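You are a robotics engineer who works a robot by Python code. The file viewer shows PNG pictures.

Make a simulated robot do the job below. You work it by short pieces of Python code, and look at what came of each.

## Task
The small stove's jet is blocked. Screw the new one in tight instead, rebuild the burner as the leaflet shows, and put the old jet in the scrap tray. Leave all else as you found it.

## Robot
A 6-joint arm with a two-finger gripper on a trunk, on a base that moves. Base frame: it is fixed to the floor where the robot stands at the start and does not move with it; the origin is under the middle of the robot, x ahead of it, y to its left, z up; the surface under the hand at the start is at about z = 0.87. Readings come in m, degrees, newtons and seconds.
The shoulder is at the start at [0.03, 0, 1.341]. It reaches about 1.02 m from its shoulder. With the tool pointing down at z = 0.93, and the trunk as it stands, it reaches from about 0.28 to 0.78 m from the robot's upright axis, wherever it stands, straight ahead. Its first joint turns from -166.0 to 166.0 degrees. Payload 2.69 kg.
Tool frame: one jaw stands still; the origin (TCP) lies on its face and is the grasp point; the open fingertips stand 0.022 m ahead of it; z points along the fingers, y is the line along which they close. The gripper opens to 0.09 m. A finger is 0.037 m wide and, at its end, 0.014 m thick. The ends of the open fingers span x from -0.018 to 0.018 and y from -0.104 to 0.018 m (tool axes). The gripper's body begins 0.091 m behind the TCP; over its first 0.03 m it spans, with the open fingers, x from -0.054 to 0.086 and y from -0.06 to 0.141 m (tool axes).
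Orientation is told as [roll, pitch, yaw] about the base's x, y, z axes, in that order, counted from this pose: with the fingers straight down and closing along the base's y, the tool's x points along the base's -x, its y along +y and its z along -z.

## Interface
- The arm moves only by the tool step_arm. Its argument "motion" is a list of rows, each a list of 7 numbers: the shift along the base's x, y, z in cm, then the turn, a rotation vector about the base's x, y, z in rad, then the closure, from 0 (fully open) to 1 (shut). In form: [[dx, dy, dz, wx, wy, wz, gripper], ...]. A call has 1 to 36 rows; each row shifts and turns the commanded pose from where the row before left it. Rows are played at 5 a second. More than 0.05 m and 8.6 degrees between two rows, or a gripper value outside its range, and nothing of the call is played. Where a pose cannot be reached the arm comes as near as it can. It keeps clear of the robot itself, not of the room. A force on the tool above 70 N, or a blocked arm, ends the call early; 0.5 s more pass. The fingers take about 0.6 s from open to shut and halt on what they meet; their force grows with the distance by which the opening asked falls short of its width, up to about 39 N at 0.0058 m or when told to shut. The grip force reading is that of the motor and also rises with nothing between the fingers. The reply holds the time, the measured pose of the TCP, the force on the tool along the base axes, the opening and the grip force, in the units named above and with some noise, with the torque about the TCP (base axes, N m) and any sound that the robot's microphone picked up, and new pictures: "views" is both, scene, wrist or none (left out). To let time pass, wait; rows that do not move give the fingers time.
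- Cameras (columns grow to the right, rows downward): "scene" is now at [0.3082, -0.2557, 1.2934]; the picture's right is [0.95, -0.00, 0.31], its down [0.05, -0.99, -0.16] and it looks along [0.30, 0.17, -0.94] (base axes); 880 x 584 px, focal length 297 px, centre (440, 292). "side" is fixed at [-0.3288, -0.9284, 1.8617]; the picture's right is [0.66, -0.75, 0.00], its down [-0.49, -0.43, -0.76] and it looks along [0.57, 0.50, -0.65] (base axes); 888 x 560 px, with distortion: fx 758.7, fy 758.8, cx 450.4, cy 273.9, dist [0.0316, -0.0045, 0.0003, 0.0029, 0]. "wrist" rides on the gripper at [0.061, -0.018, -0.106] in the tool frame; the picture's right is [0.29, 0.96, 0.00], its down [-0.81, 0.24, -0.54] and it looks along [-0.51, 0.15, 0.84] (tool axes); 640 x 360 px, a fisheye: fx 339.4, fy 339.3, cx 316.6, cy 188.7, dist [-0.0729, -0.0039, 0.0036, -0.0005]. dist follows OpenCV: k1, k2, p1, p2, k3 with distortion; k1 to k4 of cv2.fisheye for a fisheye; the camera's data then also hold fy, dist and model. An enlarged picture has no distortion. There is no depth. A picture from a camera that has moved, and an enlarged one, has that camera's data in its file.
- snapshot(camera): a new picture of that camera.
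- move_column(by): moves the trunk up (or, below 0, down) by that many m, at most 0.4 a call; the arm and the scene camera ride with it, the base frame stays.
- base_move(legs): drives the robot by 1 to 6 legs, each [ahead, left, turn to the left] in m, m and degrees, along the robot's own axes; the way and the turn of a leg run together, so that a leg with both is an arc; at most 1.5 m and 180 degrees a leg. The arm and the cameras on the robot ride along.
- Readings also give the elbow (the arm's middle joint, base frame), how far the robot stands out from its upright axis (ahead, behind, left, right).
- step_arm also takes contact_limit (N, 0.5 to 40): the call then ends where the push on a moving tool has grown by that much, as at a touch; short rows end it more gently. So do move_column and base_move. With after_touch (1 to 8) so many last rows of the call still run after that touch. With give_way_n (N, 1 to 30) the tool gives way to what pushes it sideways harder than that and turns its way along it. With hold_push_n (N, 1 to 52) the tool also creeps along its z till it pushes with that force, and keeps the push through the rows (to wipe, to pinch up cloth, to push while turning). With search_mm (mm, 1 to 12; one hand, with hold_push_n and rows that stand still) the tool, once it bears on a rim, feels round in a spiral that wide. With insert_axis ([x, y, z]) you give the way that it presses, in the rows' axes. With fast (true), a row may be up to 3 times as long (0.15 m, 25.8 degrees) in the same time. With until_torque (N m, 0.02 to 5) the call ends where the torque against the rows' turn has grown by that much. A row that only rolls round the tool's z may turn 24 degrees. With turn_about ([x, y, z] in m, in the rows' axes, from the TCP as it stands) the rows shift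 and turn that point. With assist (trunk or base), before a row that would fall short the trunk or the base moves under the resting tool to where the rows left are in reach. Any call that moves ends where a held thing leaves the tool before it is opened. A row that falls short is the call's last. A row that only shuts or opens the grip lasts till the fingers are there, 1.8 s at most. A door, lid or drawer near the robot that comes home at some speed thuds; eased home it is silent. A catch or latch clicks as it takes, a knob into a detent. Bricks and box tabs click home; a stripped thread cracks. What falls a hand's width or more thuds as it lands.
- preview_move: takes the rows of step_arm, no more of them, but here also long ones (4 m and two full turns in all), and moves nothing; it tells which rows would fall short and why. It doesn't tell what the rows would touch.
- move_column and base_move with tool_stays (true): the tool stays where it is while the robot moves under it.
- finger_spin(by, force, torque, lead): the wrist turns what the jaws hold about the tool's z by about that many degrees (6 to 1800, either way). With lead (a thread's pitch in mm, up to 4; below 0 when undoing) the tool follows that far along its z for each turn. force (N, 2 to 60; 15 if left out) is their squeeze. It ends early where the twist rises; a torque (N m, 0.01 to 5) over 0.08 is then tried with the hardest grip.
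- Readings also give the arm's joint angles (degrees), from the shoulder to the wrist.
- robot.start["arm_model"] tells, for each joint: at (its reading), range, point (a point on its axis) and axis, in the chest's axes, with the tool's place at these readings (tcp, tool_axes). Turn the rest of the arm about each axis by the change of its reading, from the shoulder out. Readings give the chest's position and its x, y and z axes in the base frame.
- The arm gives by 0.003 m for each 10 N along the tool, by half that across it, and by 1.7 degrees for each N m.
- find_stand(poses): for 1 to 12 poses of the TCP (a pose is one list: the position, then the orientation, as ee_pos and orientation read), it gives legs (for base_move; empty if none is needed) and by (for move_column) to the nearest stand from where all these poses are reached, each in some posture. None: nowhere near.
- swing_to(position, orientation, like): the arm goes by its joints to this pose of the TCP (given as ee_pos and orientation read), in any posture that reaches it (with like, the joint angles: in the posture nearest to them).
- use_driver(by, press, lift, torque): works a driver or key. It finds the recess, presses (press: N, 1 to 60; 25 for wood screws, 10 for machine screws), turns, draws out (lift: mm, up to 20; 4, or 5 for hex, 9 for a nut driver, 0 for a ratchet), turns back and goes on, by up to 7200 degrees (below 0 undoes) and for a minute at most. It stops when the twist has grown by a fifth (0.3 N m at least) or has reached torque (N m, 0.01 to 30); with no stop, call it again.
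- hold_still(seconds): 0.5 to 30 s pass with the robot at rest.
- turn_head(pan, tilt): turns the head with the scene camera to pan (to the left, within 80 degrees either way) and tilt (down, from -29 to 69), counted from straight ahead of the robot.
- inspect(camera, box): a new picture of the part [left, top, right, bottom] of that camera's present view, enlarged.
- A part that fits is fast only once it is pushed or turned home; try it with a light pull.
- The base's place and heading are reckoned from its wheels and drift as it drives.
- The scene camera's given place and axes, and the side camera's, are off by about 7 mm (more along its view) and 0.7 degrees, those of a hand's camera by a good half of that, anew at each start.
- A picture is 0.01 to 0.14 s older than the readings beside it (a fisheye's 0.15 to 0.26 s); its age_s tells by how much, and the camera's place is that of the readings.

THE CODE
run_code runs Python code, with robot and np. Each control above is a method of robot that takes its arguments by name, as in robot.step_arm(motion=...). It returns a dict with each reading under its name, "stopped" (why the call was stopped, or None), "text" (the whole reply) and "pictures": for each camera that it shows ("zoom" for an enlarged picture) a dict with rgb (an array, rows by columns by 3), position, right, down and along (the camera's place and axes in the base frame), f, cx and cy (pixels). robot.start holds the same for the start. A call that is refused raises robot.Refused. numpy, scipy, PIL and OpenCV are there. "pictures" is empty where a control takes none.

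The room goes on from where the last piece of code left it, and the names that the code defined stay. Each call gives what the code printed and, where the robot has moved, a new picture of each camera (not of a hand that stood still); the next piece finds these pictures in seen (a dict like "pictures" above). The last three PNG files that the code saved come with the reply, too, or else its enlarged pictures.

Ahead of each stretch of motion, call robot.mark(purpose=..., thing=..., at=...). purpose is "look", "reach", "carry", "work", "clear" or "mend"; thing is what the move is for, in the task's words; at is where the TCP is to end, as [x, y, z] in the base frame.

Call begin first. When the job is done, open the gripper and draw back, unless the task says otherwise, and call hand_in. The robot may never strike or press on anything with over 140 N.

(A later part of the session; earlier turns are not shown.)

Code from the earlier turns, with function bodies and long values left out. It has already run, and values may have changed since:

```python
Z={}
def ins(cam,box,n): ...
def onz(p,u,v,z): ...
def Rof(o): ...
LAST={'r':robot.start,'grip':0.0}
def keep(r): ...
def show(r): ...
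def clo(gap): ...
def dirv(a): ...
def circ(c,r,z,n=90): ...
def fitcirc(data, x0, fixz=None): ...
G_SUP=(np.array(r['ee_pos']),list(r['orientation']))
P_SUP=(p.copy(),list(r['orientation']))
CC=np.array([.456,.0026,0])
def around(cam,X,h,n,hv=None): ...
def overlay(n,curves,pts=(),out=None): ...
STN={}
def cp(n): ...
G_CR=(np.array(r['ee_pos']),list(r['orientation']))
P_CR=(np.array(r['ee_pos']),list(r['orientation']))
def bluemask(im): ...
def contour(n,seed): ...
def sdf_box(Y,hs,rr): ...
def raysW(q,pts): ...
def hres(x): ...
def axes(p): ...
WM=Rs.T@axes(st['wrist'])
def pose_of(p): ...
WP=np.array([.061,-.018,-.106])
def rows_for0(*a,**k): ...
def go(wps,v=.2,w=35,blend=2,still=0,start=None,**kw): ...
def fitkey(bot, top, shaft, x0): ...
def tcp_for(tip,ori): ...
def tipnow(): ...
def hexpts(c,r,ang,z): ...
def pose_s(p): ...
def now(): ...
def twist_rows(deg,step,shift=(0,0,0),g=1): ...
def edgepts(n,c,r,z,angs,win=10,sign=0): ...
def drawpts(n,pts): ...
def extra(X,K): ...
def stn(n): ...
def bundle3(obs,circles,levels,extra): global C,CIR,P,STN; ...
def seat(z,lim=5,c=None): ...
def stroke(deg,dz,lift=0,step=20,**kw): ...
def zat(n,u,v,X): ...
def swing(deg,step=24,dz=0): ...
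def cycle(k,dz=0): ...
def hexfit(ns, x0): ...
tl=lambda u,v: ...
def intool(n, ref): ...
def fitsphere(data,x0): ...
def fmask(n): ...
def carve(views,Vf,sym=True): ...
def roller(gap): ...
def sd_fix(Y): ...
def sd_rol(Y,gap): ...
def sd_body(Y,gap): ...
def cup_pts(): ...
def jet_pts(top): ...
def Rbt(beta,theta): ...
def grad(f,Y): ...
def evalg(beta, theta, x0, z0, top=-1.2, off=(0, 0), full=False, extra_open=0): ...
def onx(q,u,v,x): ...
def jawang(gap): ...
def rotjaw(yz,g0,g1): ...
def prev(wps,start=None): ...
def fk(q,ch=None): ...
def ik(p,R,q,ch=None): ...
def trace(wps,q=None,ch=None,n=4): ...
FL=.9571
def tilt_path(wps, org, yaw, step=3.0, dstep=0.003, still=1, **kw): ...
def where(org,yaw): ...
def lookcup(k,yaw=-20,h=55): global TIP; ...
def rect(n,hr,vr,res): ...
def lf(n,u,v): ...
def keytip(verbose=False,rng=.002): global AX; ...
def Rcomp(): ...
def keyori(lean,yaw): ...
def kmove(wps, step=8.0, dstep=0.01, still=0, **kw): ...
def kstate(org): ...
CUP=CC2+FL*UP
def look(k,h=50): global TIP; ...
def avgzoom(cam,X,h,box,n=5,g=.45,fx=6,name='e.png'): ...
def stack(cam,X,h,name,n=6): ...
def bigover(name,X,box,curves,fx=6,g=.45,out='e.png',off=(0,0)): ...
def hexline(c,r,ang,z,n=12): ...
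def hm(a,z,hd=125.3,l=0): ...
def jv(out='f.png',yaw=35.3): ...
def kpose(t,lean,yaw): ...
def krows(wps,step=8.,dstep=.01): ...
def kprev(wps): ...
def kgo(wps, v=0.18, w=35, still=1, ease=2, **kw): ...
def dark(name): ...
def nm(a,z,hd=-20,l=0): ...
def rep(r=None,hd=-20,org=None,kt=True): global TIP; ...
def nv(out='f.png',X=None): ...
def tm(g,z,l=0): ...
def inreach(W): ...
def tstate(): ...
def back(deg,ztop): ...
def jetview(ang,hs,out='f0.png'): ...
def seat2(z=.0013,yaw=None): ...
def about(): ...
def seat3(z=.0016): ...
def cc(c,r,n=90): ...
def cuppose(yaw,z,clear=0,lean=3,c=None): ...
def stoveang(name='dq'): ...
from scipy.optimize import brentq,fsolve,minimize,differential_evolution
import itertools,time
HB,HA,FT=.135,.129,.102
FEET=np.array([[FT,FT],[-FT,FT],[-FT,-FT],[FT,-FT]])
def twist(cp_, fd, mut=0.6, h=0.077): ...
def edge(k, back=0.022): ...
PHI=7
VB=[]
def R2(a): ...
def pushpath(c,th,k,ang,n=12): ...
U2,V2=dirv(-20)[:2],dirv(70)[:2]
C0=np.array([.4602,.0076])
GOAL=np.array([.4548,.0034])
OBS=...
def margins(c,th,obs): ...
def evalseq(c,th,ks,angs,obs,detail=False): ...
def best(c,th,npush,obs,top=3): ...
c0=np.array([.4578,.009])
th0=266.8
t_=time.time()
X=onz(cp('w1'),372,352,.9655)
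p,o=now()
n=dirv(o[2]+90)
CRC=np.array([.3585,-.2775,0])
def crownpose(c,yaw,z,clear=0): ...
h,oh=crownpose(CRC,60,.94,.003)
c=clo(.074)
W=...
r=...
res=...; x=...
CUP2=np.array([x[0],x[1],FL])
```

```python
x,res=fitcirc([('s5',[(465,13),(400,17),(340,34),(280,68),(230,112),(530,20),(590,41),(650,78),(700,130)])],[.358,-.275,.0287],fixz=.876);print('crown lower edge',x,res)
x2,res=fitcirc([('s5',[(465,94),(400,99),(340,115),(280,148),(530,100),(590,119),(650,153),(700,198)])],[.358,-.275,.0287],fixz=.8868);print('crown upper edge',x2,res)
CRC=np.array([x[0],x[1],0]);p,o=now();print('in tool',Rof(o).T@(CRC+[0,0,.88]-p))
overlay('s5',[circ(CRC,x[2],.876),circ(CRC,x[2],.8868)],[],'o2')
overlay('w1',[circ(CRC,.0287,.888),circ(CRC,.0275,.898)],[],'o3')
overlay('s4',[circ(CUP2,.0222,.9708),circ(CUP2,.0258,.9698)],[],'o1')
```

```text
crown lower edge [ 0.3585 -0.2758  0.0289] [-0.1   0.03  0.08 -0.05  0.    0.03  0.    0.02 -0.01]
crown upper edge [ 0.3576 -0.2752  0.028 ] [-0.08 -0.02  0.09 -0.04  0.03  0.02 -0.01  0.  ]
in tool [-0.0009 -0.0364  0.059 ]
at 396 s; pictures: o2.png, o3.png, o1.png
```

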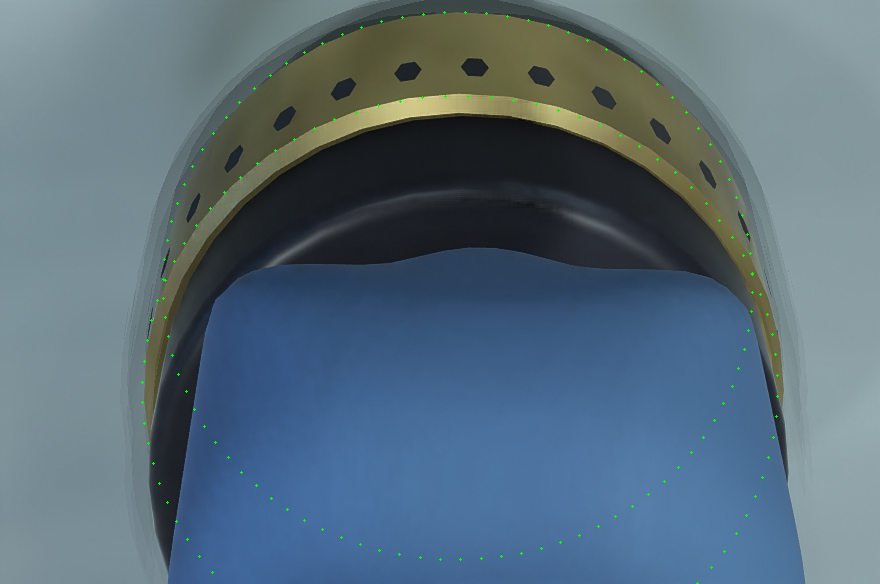

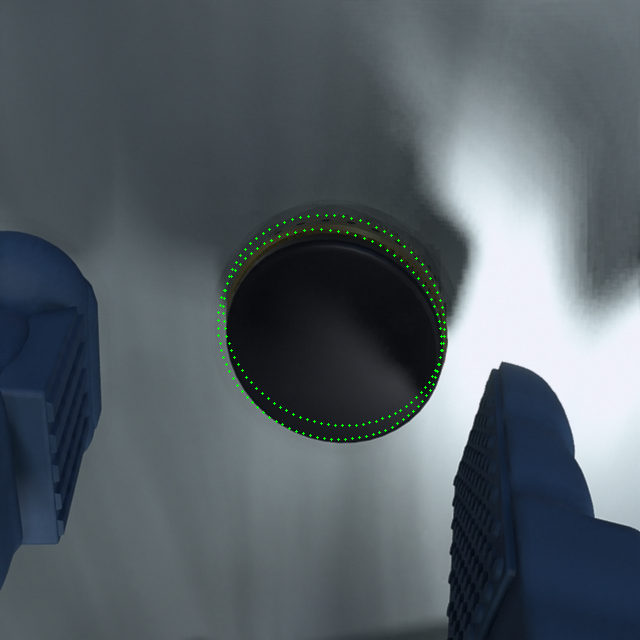

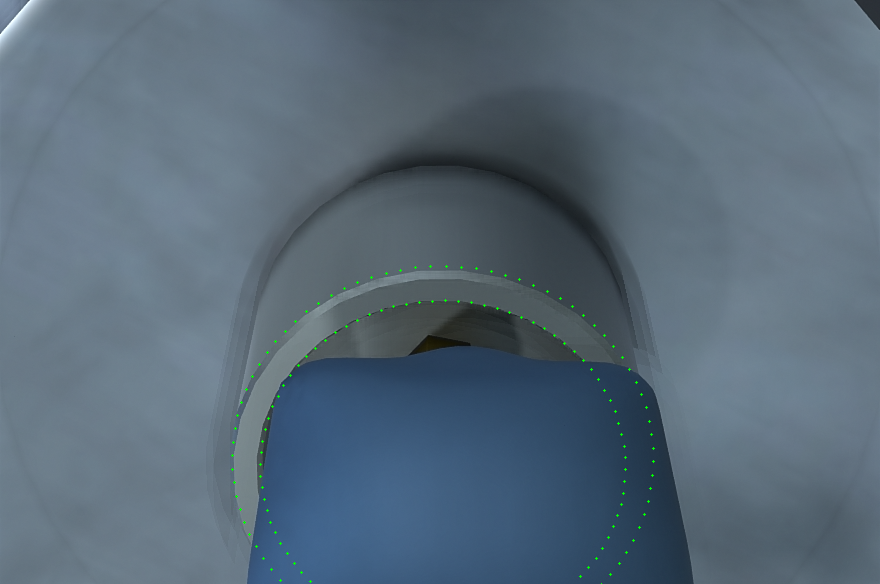

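```python
CRC=np.array([.3584,-.2754,0]);CUP2=np.array([.4584,.0111,FL])
g1,og=crownpose(CRC,60,.8938,.003);g0,_=crownpose(CRC,60,.8938,0)
robot.mark(purpose='reach',thing='burner crown with its cap',at=g0.round(4).tolist())
r=go([(g1+[0,0,.02],og,clo(.072)),(g1,og,clo(.068),.04)],v=.08,blend=2,still=0)
p,o=now();print('off',(p-g0)*1000)
d=(g0-p)*100
r=keep(robot.step_arm(motion=[[d[0],d[1],0,0,0,0,clo(.062)],[0,0,0,0,0,0,clo(.05)],[0,0,0,0,0,0,clo(.05)]]));LAST['grip']=clo(.05);show(r);print(now())
around('side',CRC+[0,0,.89],40,'d1');ins('wrist',[120,50,400,260],'w1')
```

```text
t 398.0 pos [0.3292, -0.2578, 0.8942] ori [5.1, 0.2, 60.1] F [-0.7, 0.4, 1.1] T [0.02, -0.02, 0.01] gap 0.0677 gf 0.1 stopped None J [40.1, 40.2, 0.0, 127.2, -3.7, 17.3, -96.8]
    ["joints allow a turn about the tool's z of: [270.0, -70.0]"]
  cam-pose [ 0.3303 -0.2593  0.8935] [ 4.9077  0.2519 60.2069]
off [-3.2359  1.7613 -0.2642]
t 398.9 pos [0.3327, -0.2609, 0.8954] ori [5.1, 0.2, 60.1] F [-0.9, -0.1, 0.0] T [0.01, -0.05, -0.02] gap 0.0567 gf 38.6 stopped None J [40.1, 40.3, 0.0, 126.5, -3.5, 18.0, -96.8]
    ['mean force: [-0.25, -0.24, 1.09]', "joints allow a turn about the tool's z of: [270.0, -70.0]"]
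(array([ 0.3332, -0.2613,  0.8945]), array([ 4.9817,  0.2226, 60.1403]))
at 399 s; pictures: scene, wrist, side, d1.png, w1.png
```

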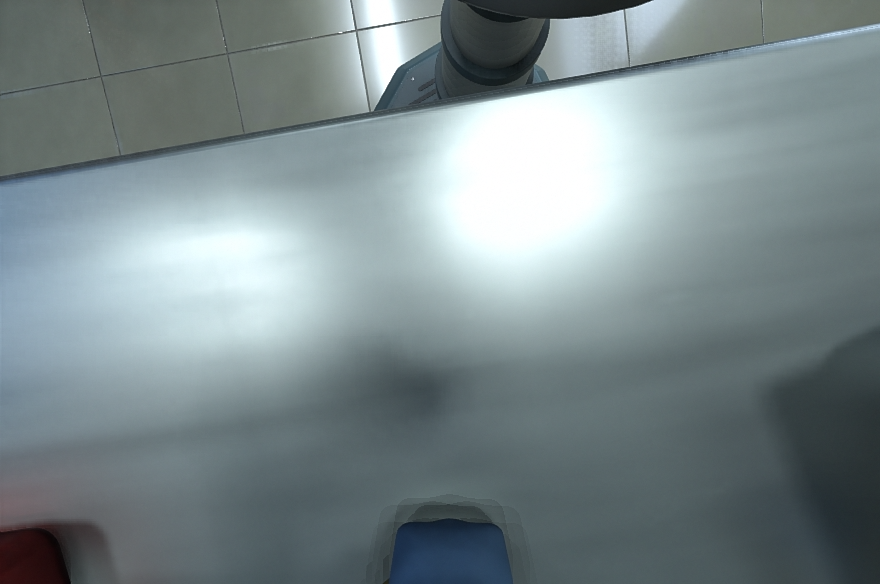

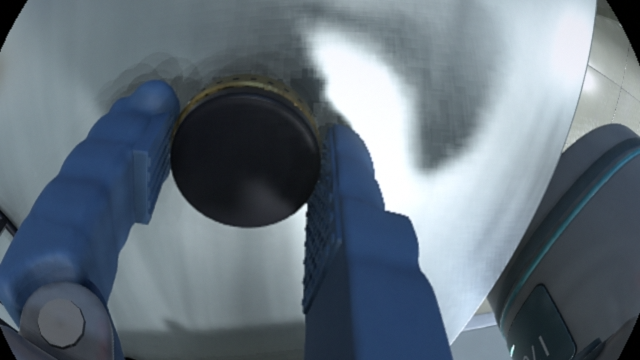

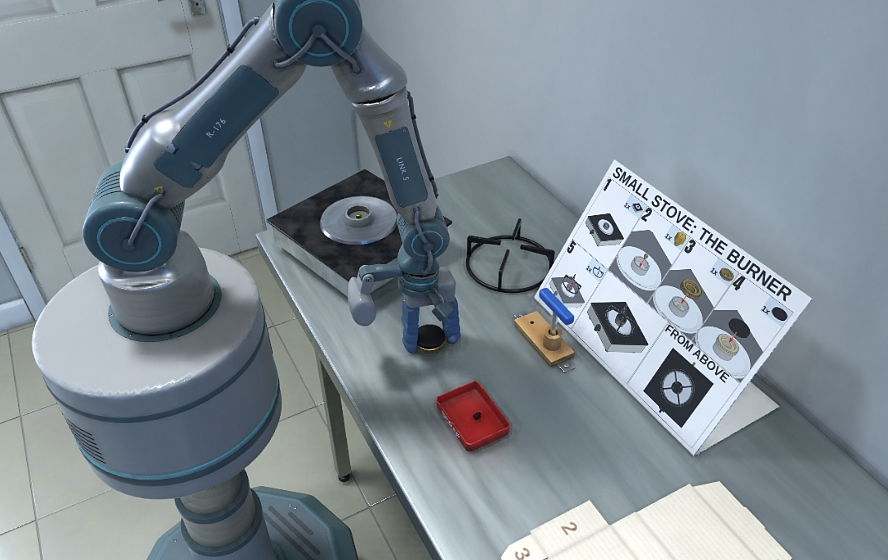

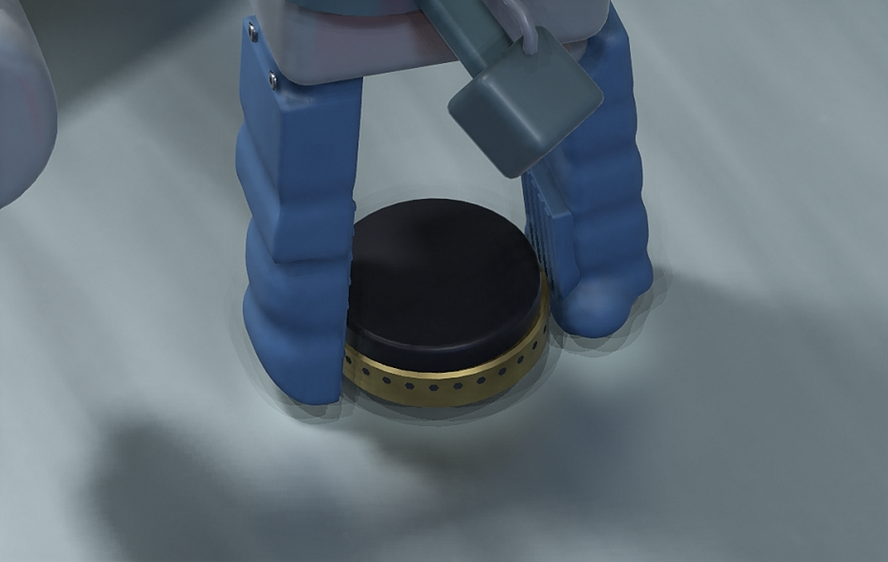

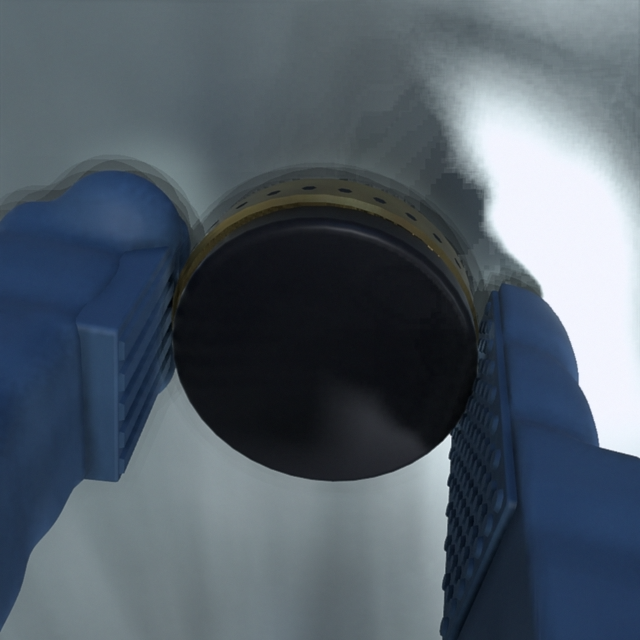

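```python
p,o=now();PG,OG=p.copy(),o.copy();Z['wcr0']=Z['w1'];Z['dcr0']=Z['d1']
x,res=fitcirc([('wcr0',[(200,243),(245,212),(290,197),(330,195),(375,204),(420,228),(455,265)])],[.358,-.275,.0287],fixz=.8868);print('wrist fit',x,res)
xs,res=fitcirc([('dcr0',[(362,385),(385,398),(415,406),(445,407),(480,401),(510,389),(535,367)])],[.358,-.275,.0287],fixz=.876);print('side fit',xs,res)
CRB=Rof(o).T@(np.array([p[0],p[1],.869])+.0272*dirv(o[2]-90)+.0004*dirv(o[2])-p);print(CRB)
def crpose(b,yaw=60):
    o=[OG[0],OG[1],yaw];return np.array(b)-Rof(o)@CRB,o
SEAT=np.array([CUP2[0],CUP2[1],.9635])
h,oh=crpose(SEAT+[0,0,.0135])
W=[(p+[0,0,.03],None,None,.1),(p+[.01,.03,.115],oh,None),(h+[-.02,-.06,.022],oh,None),(h+[0,0,.012],oh,None,.12),(h,oh,None,.05)]
robot.mark(purpose='carry',thing='burner crown with its cap',at=crpose(SEAT)[0].round(4).tolist())
r=go(W,v=.18,blend=3,still=2)
p,o=now();print('spigot off',(p+Rof(o)@CRB-SEAT)*1000)
stack('side',CUP2+[0,0,.02],35,'d1',3);ins('wrist',[120,50,400,260],'w1');stack('scene',CUP2+[0,0,.012],80,'s5',2)
```

```text
wrist fit [ 0.3556 -0.2733  0.0292] [ 0.19 -0.27 -0.09  0.04  0.17  0.11 -0.14]
side fit [ 0.3566 -0.2744  0.0284] [-0.08  0.1   0.09 -0.09 -0.14  0.16 -0.04]
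[-0.0005 -0.0293  0.0231]
t 403.3 pos [0.4345, 0.0255, 1.0038] ori [5.3, 0.4, 59.8] F [-0.2, -0.4, -3.1] T [0.08, 0.05, 0.02] gap 0.0561 gf 38.0 stopped None J [-2.1, 25.6, 0.0, 126.6, 4.7, 32.3, -61.7]
    ['mean force: [-0.04, -0.17, -2.69]', "joints allow a turn about the tool's z of: [230.0, -110.0]"]
  cam-pose [0.4348 0.0242 1.0017] [ 5.1783  0.3704 59.7286]
spigot off [ 0.0335 -0.2953 12.59  ]
at 403 s; pictures: scene, wrist, side, d1.png, w1.png, s5.png
```

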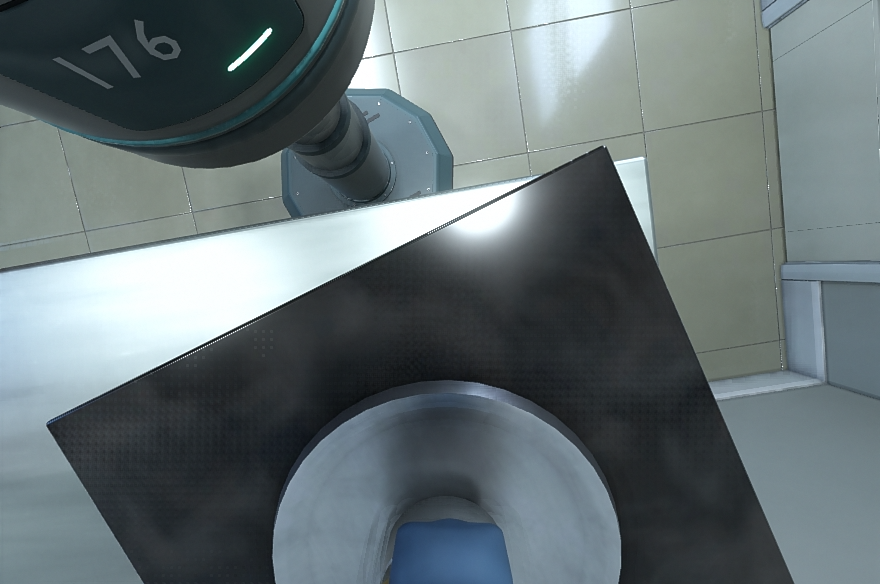

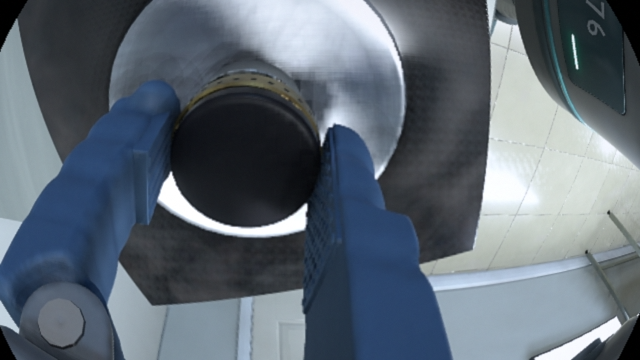

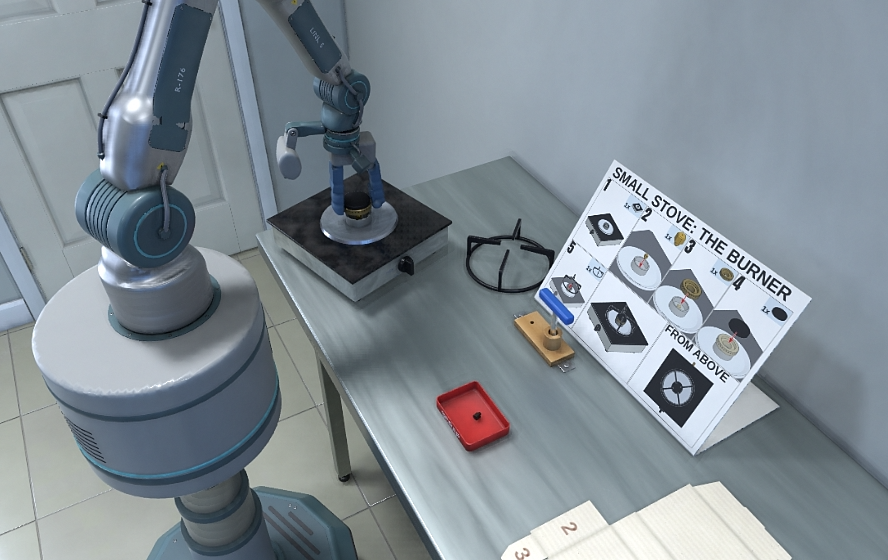

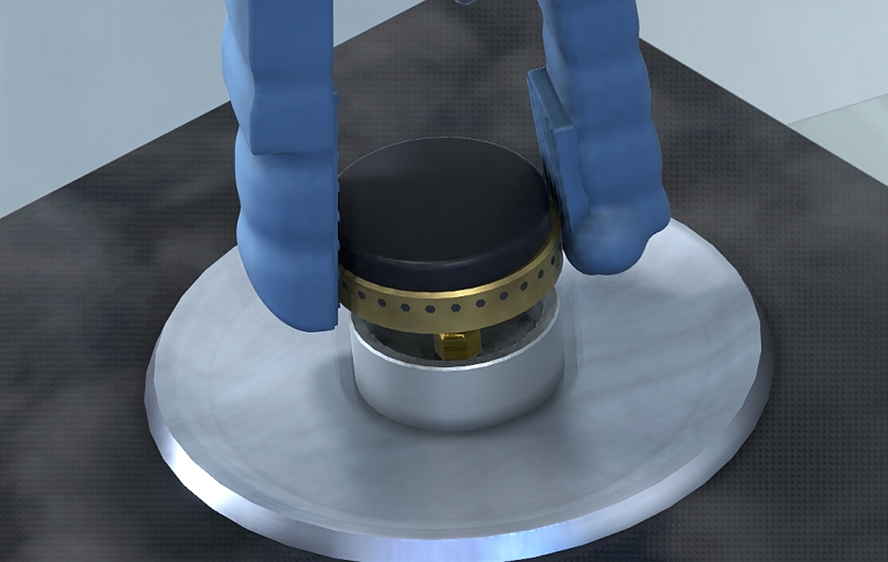

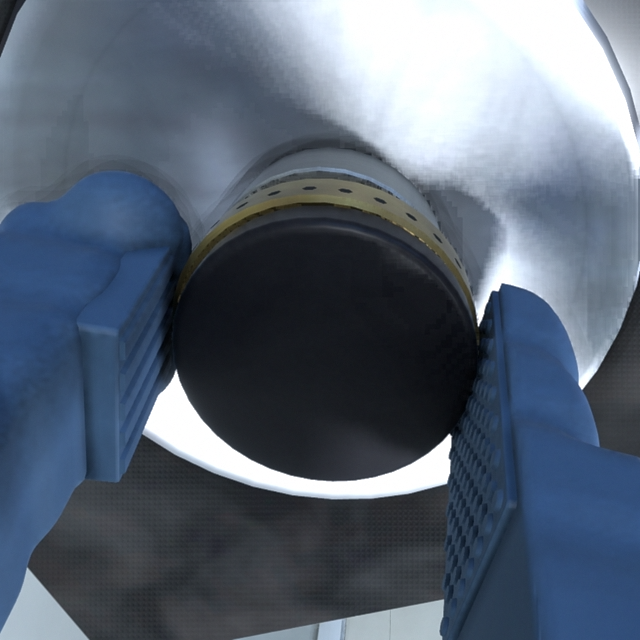

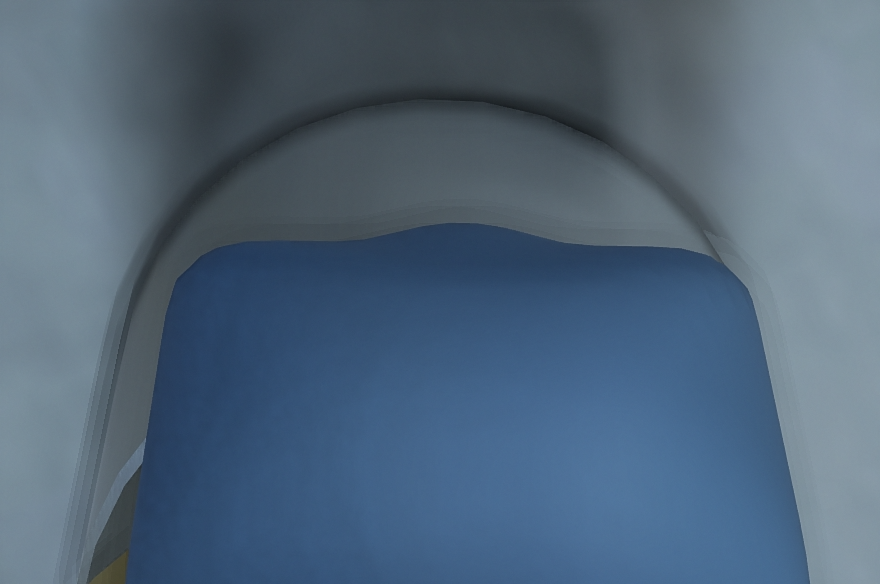

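```python
p,o=now();b=p+Rof(o)@CRB;zl=b[2]+.007
xs,res=fitcirc([('d1',[(357,314),(380,326),(410,332),(440,334),(470,331),(505,320),(535,303),(555,282)])],[.458,.011,.0287],fixz=zl);print('side crown',xs,res)
xc,res=fitcirc([('d1',[(362,340),(385,358),(415,368),(450,372),(490,367),(525,352),(550,328)])],[.458,.011,.0255],fixz=.9695);print('side cup',xc,res)
d=xs[:2]-xc[:2];print('crown-cup side: lateral',d@dirv(-41)[:2]*1000,'depth',d@dirv(49)[:2]*1000,'radii',xs[2],xc[2])
xw,res=fitcirc([('w1',[(200,243),(245,212),(290,197),(330,195),(375,204),(420,228),(455,265)])],[.358,-.275,.0287],fixz=b[2]+.0178);print('wrist crown',xw,res)
print('model',b)
overlay('w1',[circ(CUP2,.0255,.9698),circ(b,.0287,zl),circ(b,.0287,zl+.0108)],[],'o1')
overlay('d1',[circ(CUP2,.0255,.9698),circ(b,.0287,zl),circ(b,.0287,zl+.0108)],[],'o2')
overlay('s5',[circ(CUP2,.0255,.9698),circ(CUP2,.0218,.9708),circ(b,.0287,zl)],[],'o3')
```

```text
side crown [0.4579 0.0118 0.0282] [-0.15  0.2  -0.12  0.09  0.15 -0.18 -0.14  0.15]
side cup [0.4585 0.0101 0.0248] [ 0.17 -0.08 -0.28  0.04  0.24  0.04 -0.12]
crown-cup side: lateral -1.5637546217421268 depth 0.845929716749236 radii 0.028212083161486382 0.024788753334482504
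wrist crown [-133.0717 -354.8793  379.154 ] [ 5.89 -0.21 -3.44 -4.42 -3.63 -0.21  6.01]
model [0.4584 0.0108 0.9761]
at 403 s; pictures: o1.png, o2.png, o3.png
```

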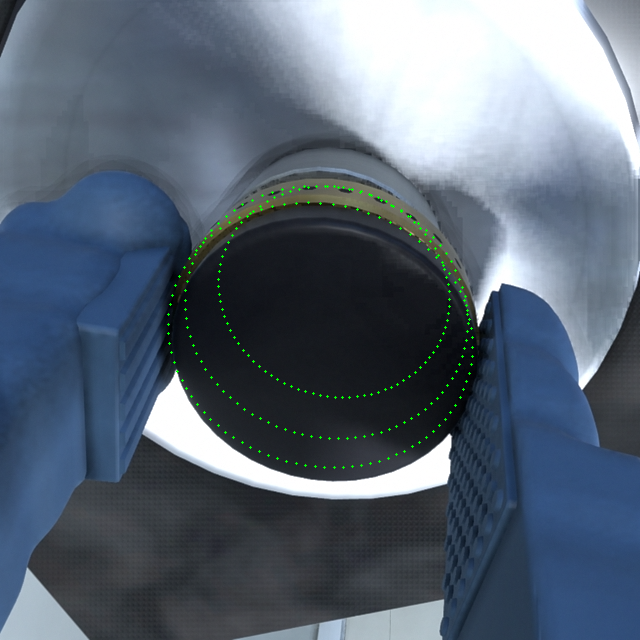

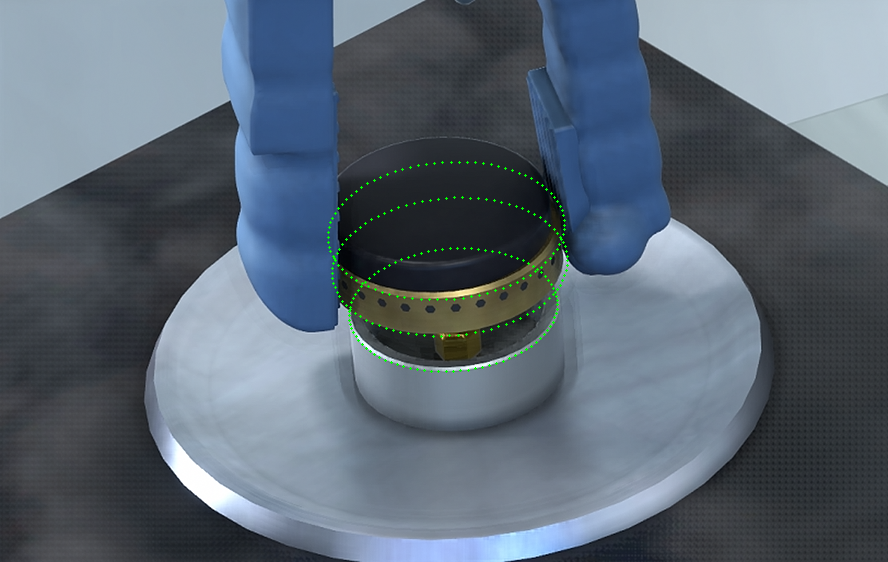

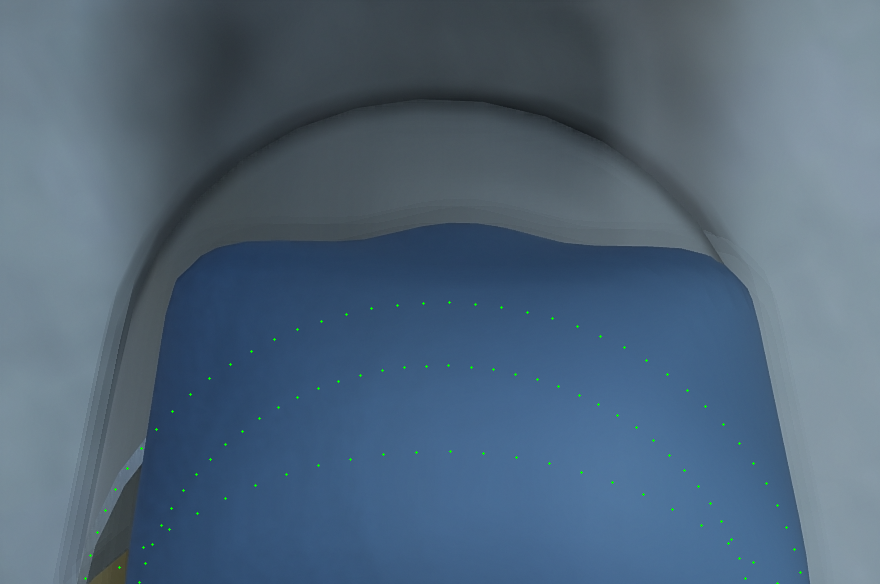

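```python
q=ins('wrist',[180,55,330,140],'w3');print(q['rgb'].shape)
overlay('w3',[circ(CUP2,.0255,.9698,200),circ(b,.0287,zl,60)],[],'o1')
q=cp('w1')
for nm,uv,z in(('cup',(315,168),.9695),('crown low',(315,177),zl),('crown top',(315,195),zl+.0108)):
    X=onz(q,*uv,z);print(nm,X,(X-CUP2)@dirv(240),(X-CUP2)@dirv(150))
```

```text
(640, 640, 3)
cup [ 0.4525 -0.0173  0.9695] 0.02756843970646771 -0.009081467678193804
crown low [ 0.4505 -0.0183  0.9831] 0.029469134883096836 -0.007843880379578555
crown top [ 0.4494 -0.0177  0.9939] 0.02944982074110517 -0.0066255844278197955
at 403 s; pictures: w3.png, o1.png
```

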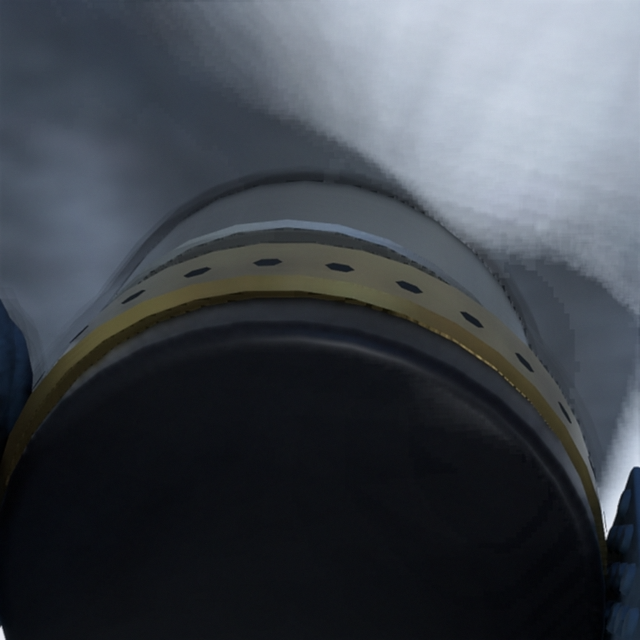

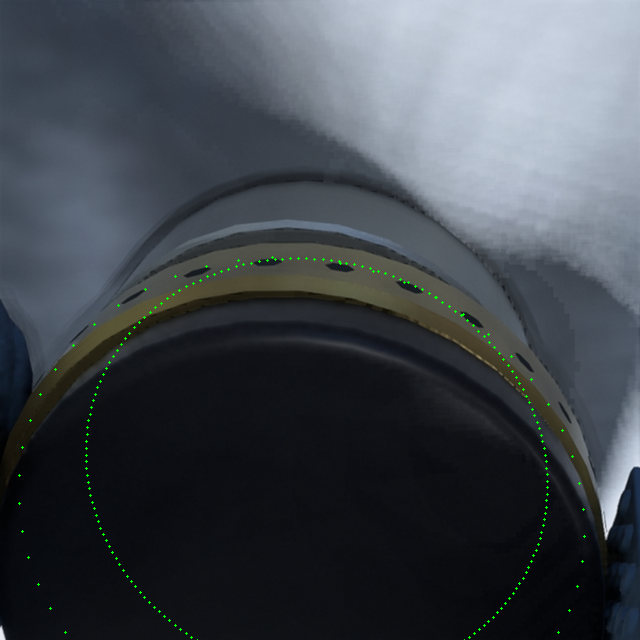

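```python
print(STN)
p,o=now()
for nm in('w1','w3'):
    q=Z[nm];print(nm,Rof(o).T@(q['position']-p),Rof(o).T@q['along'],q['f'],q['cx'],q['cy'])
q=robot.snapshot(camera='wrist')['pictures']['wrist'];print(Rof(o).T@(q['position']-p),Rof(o).T@q['along'],Rof(o).T@q['right'])
print(WP,WM)
```

```text
{0: array([ 0.    , -0.    ,  0.    , -0.0001, -0.0001,  0.    ]), 4: array([ 0.    , -0.0001,  0.0001, -0.0002, -0.0001, -0.0001]), 5: array([ 0., -0., -0.,  0., -0.,  0.]), 6: array([ 0.    , -0.    ,  0.    , -0.0001, -0.    ,  0.    ]), 8: array([-0.    ,  0.0001, -0.    ,  0.0001,  0.    , -0.    ]), 10: array([-0.    , -0.0001, -0.    , -0.0001,  0.    ,  0.    ]), 12: array([-0.    ,  0.    , -0.    ,  0.    ,  0.0001,  0.    ]), 14: array([ 0.    ,  0.    ,  0.    ,  0.0001, -0.    ,  0.0001]), 15: array([-0.    ,  0.    , -0.    ,  0.    ,  0.0001,  0.    ]), 16: array([ 0.,  0., -0.,  0., -0.,  0.]), 17: array([-0.0001,  0.    , -0.    ,  0.0001,  0.0001, -0.    ]), 18: array([ 0.0001,  0.0001,  0.    ,  0.0001, -0.0001,  0.0001]), 19: array([ 0.    , -0.0001, -0.    , -0.0001, -0.    , -0.    ]), 100: array([-0.001 , -0.0002, -0.0002, -0.0014,  0.0004, -0.0003]), 104: array([ 0.0005, -0.0005,  0.0003,  0.0002, -0.0011,  0.0002]), 106: array([-0.0001,  0.0009,  0.0003,  0.0004,  0.0001, -0.0003]), 108: array([ 0.0003,  0.0011, -0.0003,  0.0015,  0.0003,  0.0007]), 110: array([-0.0008,  0.0004, -0.0002,  0.0003,  0.0004, -0.0003]), 112: array([ 0.0012,  0.0005, -0.0001,  0.0003, -0.0006, -0.0002]), 114: array([ 0.0001, -0.0002,  0.0002, -0.0002, -0.    , -0.    ]), 115: array([ 0.0001,  0.0003,  0.    ,  0.0002, -0.0001, -0.    ])}
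w1 [ 0.0619 -0.0187 -0.1054] [-0.5128  0.155   0.8443] 629.9 468.7 406.1
w3 [ 0.0619 -0.0187 -0.1054] [-0.5128  0.155   0.8443] 1259.9 586.4 698.1
[ 0.0619 -0.0187 -0.1054] [-0.5128  0.155   0.8443] [ 0.2875  0.9578 -0.0012]
[ 0.061 -0.018 -0.106] [[ 0.2889 -0.8081 -0.5133]
 [ 0.9574  0.2434  0.1556]
 [-0.0008 -0.5364  0.844 ]]
at 403 s; pictures: none, as the robot has not moved
```

```python
p,o=now();d=(.0011*dirv(-30)+.0006*dirv(240)+[0,.0002,0])*100
robot.mark(purpose='carry',thing='burner crown with its cap',at=(p+d/100+[0,0,-.0126]).round(4).tolist())
rows=[[d[0],d[1],-.15,0,0,0,clo(.05)]]+[[0,0,-.2,0,0,0,clo(.05)]]*7
r=keep(robot.step_arm(motion=rows,contact_limit=4.5));show(r)
p,o=now();print('spigot off',(p+Rof(o)@CRB-SEAT)*1000,o)
stack('side',CUP2+[0,0,.02],35,'d1',3)
```

```text
t 405.5 pos [0.4356, 0.025, 0.9896] ori [5.1, 0.5, 59.9] F [1.8, -0.7, -2.2] T [0.06, 0.0, 0.0] gap 0.0564 gf 38.2 stopped stopped in row 8: the force on the tool changed by as much as was asked; the commanded pose now lies on the row's line, as far along as the tool got J [-2.1, 27.3, 0.0, 126.8, 4.8, 30.3, -61.9]
    ["joints allow a turn about the tool's z of: [230.0, -110.0]", "stopped in row 8: the force on the tool changed by as much as was asked; the commanded pose now lies on the row's line, as far along as the tool got"]
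spigot off [ 0.4373 -0.6311 -0.4711] [ 5.0639  0.3721 59.7637]
at 406 s; pictures: scene, wrist, side, d1.png
```

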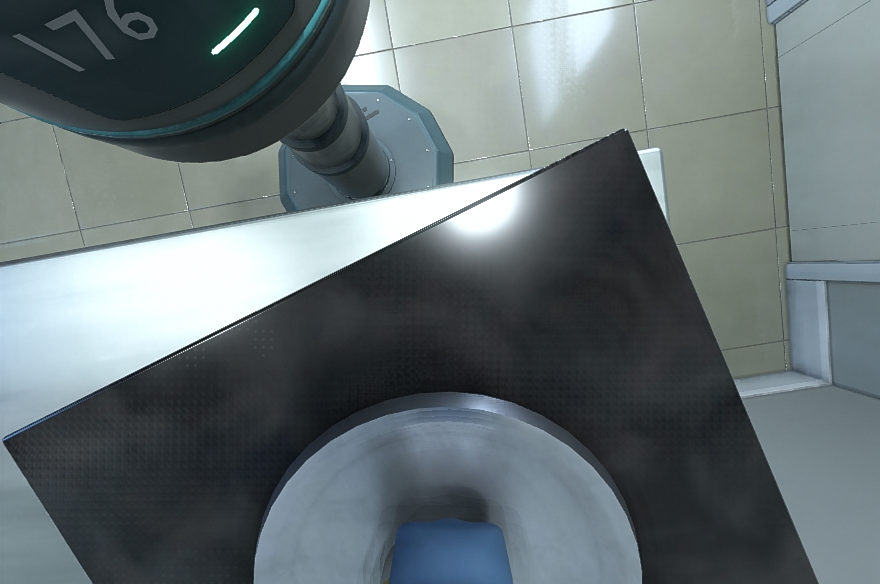

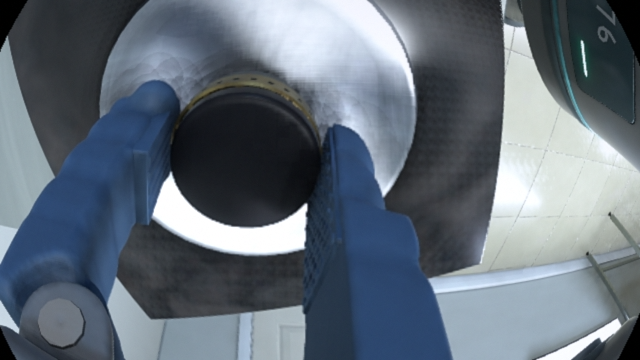

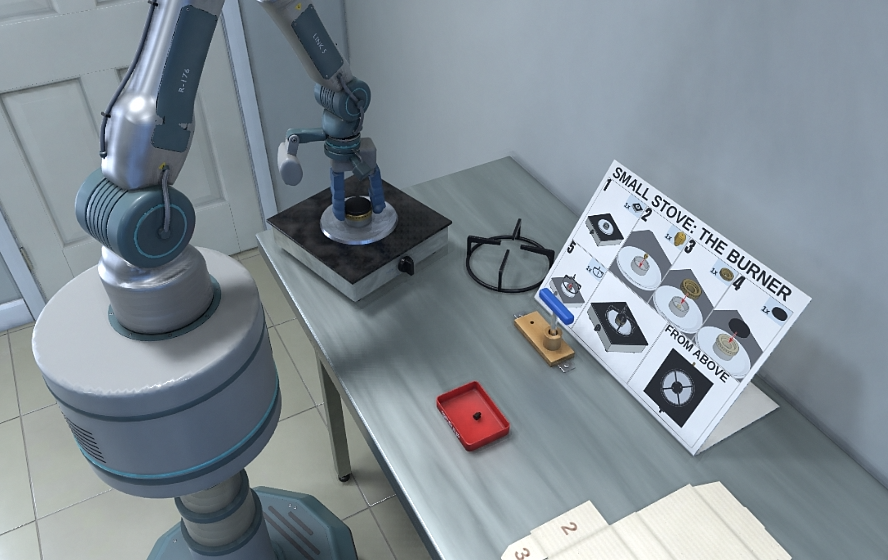

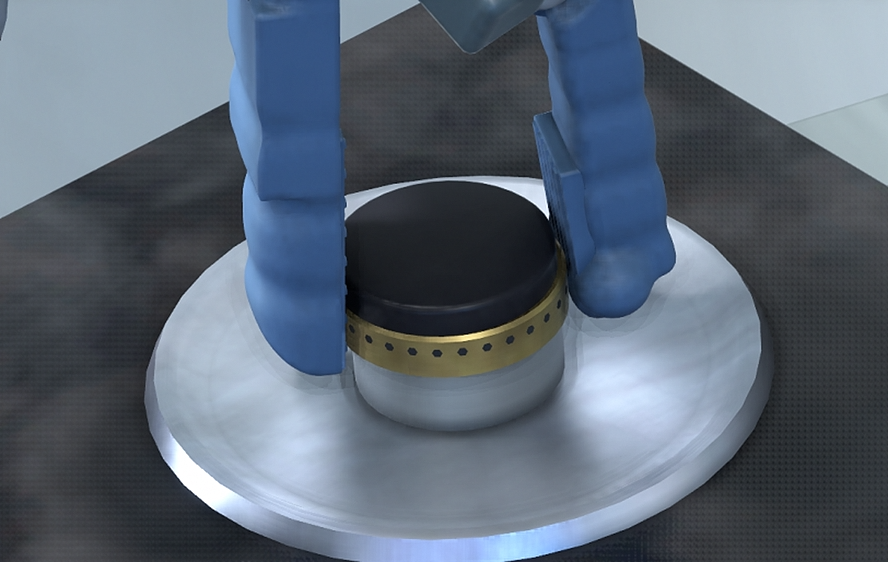

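```python
p,o=now();n=dirv(o[2]+90);c=clo(.07)
robot.mark(purpose='clear',thing='burner crown with its cap',at=(p+.003*n+[0,0,.05]).round(4).tolist())
r=go([(p+[0,0,.0003],None,clo(.061),.0015),(p+.003*n+[0,0,.001],None,c,.012),(p+.003*n+[0,0,.05],None,c,.1)],blend=2)
stack('side',CUP2+[0,0,.02],35,'d1',3);stack('scene',CUP2+[0,0,.02],90,'s5',2)
hs=np.array([.5755,-.264,.965])+.004*dirv(115)
robot.mark(purpose='reach',thing='pan support',at=[.5755,-.264,.9185])
r=go([(np.array([.50,-.11,1.045]),[2.5,0,42],clo(.05)),(hs+[-.005,.02,.035],[0,0,26],clo(.028)),(hs,[0,0,24.8],clo(.028),.1)],v=.22,blend=3,still=1)
stack('scene',np.array([.59,-.257,.915]),130,'s6',2)
```

```text
t 407.6 pos [0.4323, 0.0263, 1.0386] ori [5.2, 0.3, 59.7] F [0.0, -1.1, -0.7] T [0.02, 0.02, 0.02] gap 0.07 gf 0.1 stopped None J [-2.3, 20.9, 0.0, 126.2, 4.0, 37.4, -60.7]
    ["joints allow a turn about the tool's z of: [230.0, -110.0]"]
  cam-pose [0.4325 0.0254 1.038 ] [ 5.1483  0.4494 59.7558]
t 410.3 pos [0.5704, -0.2599, 0.9659] ori [0.0, 0.1, 25.0] F [0.8, -0.2, -0.3] T [-0.01, -0.04, 0.0] gap 0.0283 gf 0.0 stopped None J [25.6, 45.8, 0.0, 92.4, -0.1, 41.5, -50.6]
    ["joints allow a turn about the tool's z of: [220.0, -120.0]"]
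  cam-pose [ 0.5726 -0.2613  0.9659] [-0.1149  0.0259 24.9798]
at 410 s; pictures: scene, wrist, side, d1.png, s5.png, s6.png
```

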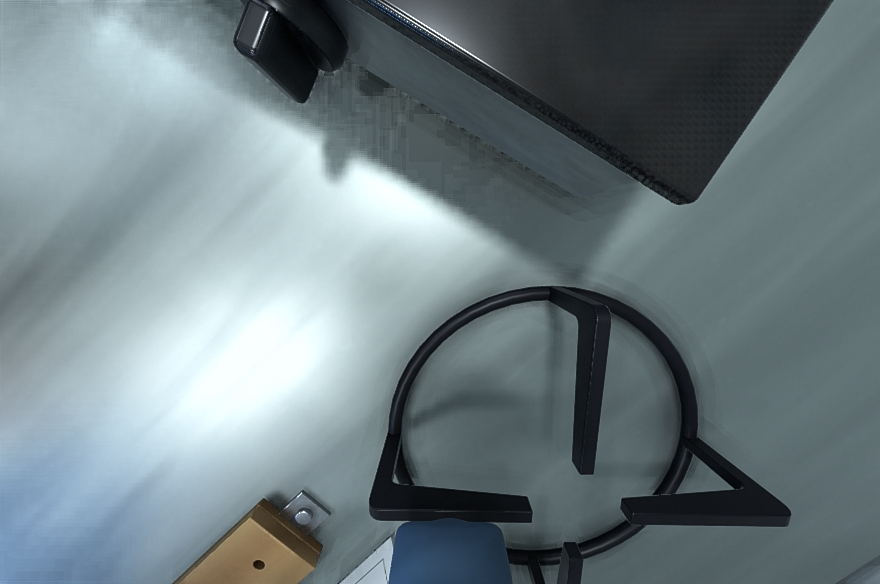

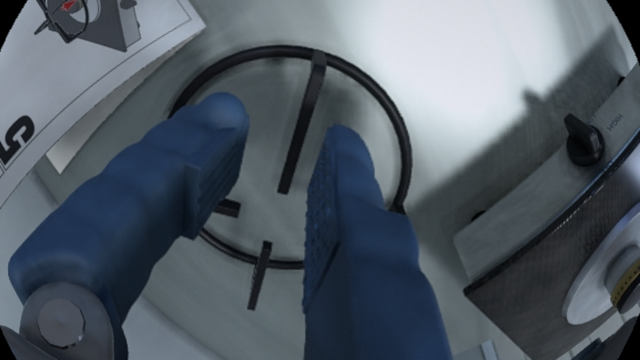

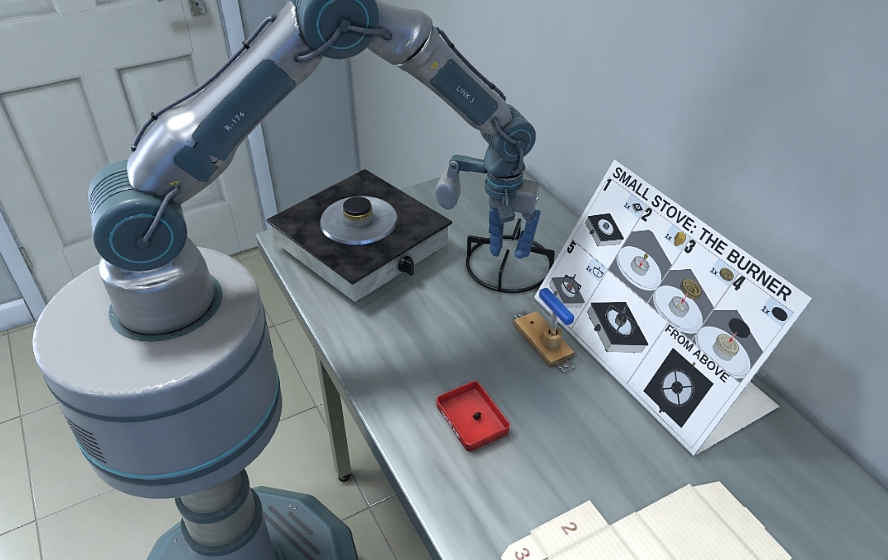

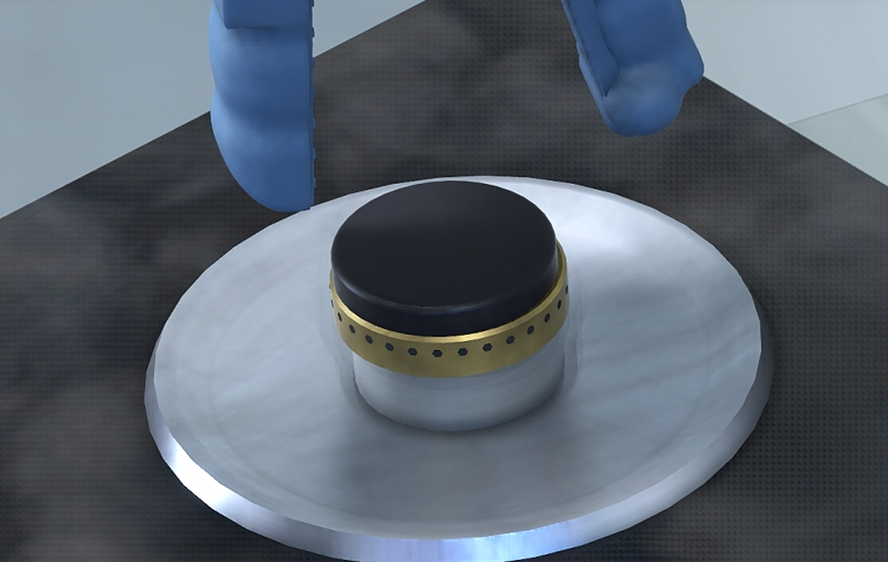

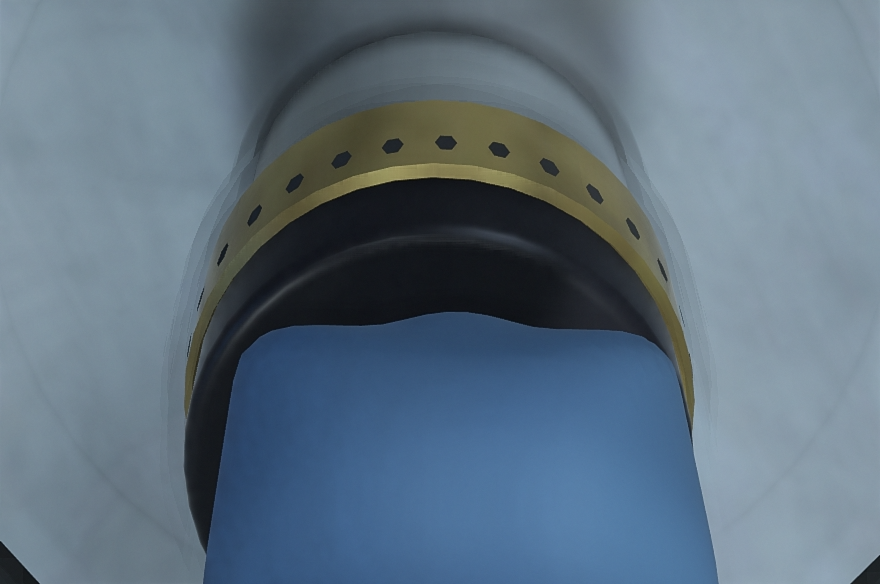

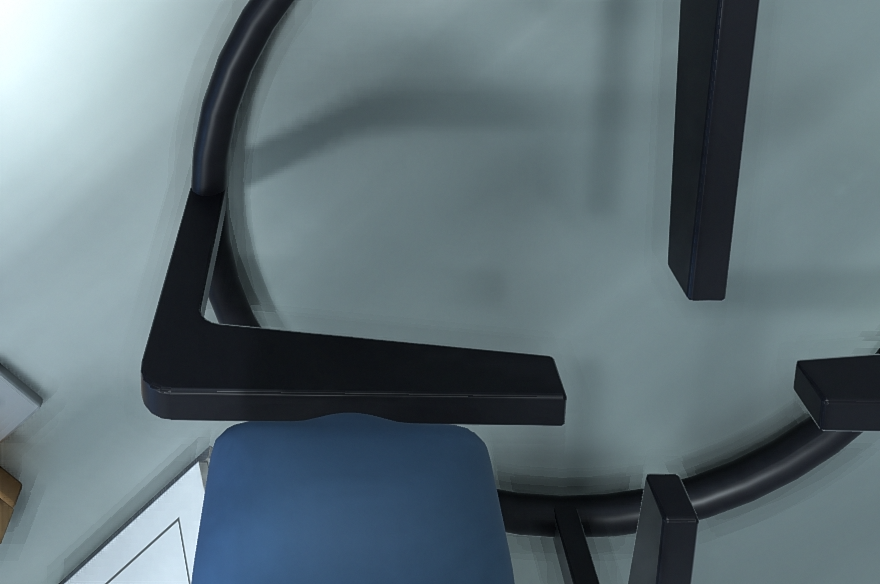

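```python
Z['s7']=seen['scene']
ins('side',[530,230,740,440],'d5')
stack('side',np.array([.625,-.243,.90]),55,'d6',2)
q=cp('s6')
for z in(.922,.925,.928):
    A=[onz(q,*uv,z) for uv in[(170,392),(565,397),(170,419),(563,424),(822,402),(822,430),(692,299),(724,299),(664,519),(696,519)]]
    print(z,'w',(A[1]-A[3])@dirv(115),'ang',np.degrees(np.arctan2(*(A[1]-A[0])[[1,0]])),'centre',(A[1]+A[3]+A[4]+A[5])/4,(A[6]+A[7]+A[8]+A[9])/4,'face',A[0],A[1])
x,res=fitcirc([('s7',[(389,425),(400,378),(440,325),(490,296),(540,287),(640,318),(680,362),(697,420),(660,515),(600,553),(540,565)])],[.625,-.243,.087],fixz=.873);print('ring outer',x,res)
print(G_SUP,P_SUP)
```

```text
0.922 w 0.005175429446135967 ang 25.250788379468453 centre [ 0.6293 -0.2462  0.922 ] [ 0.6293 -0.246   0.922 ] face [ 0.551 -0.28   0.922] [ 0.6091 -0.2526  0.922 ]
0.925 w 0.005030574773271547 ang 25.250788379468535 centre [ 0.6264 -0.244   0.925 ] [ 0.6264 -0.2438  0.925 ] face [ 0.5503 -0.2769  0.925 ] [ 0.6068 -0.2502  0.925 ]
0.928 w 0.004885720100407 ang 25.250788379468453 centre [ 0.6235 -0.2418  0.928 ] [ 0.6235 -0.2416  0.928 ] face [ 0.5496 -0.2737  0.928 ] [ 0.6044 -0.2478  0.928 ]
ring outer [ 0.6278 -0.2461  0.0901] [-1.18 -0.12  0.9   1.29  0.56 -1.5  -1.27  0.11  1.92  0.11 -0.81]
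(array([ 0.4043, -0.0155,  0.9991]), [0.1, -0.3, 24.9]) (array([ 0.5754, -0.264 ,  0.9192]), [-0.5, -0.2, 25.1])
at 410 s; pictures: d5.png, d6.png
```

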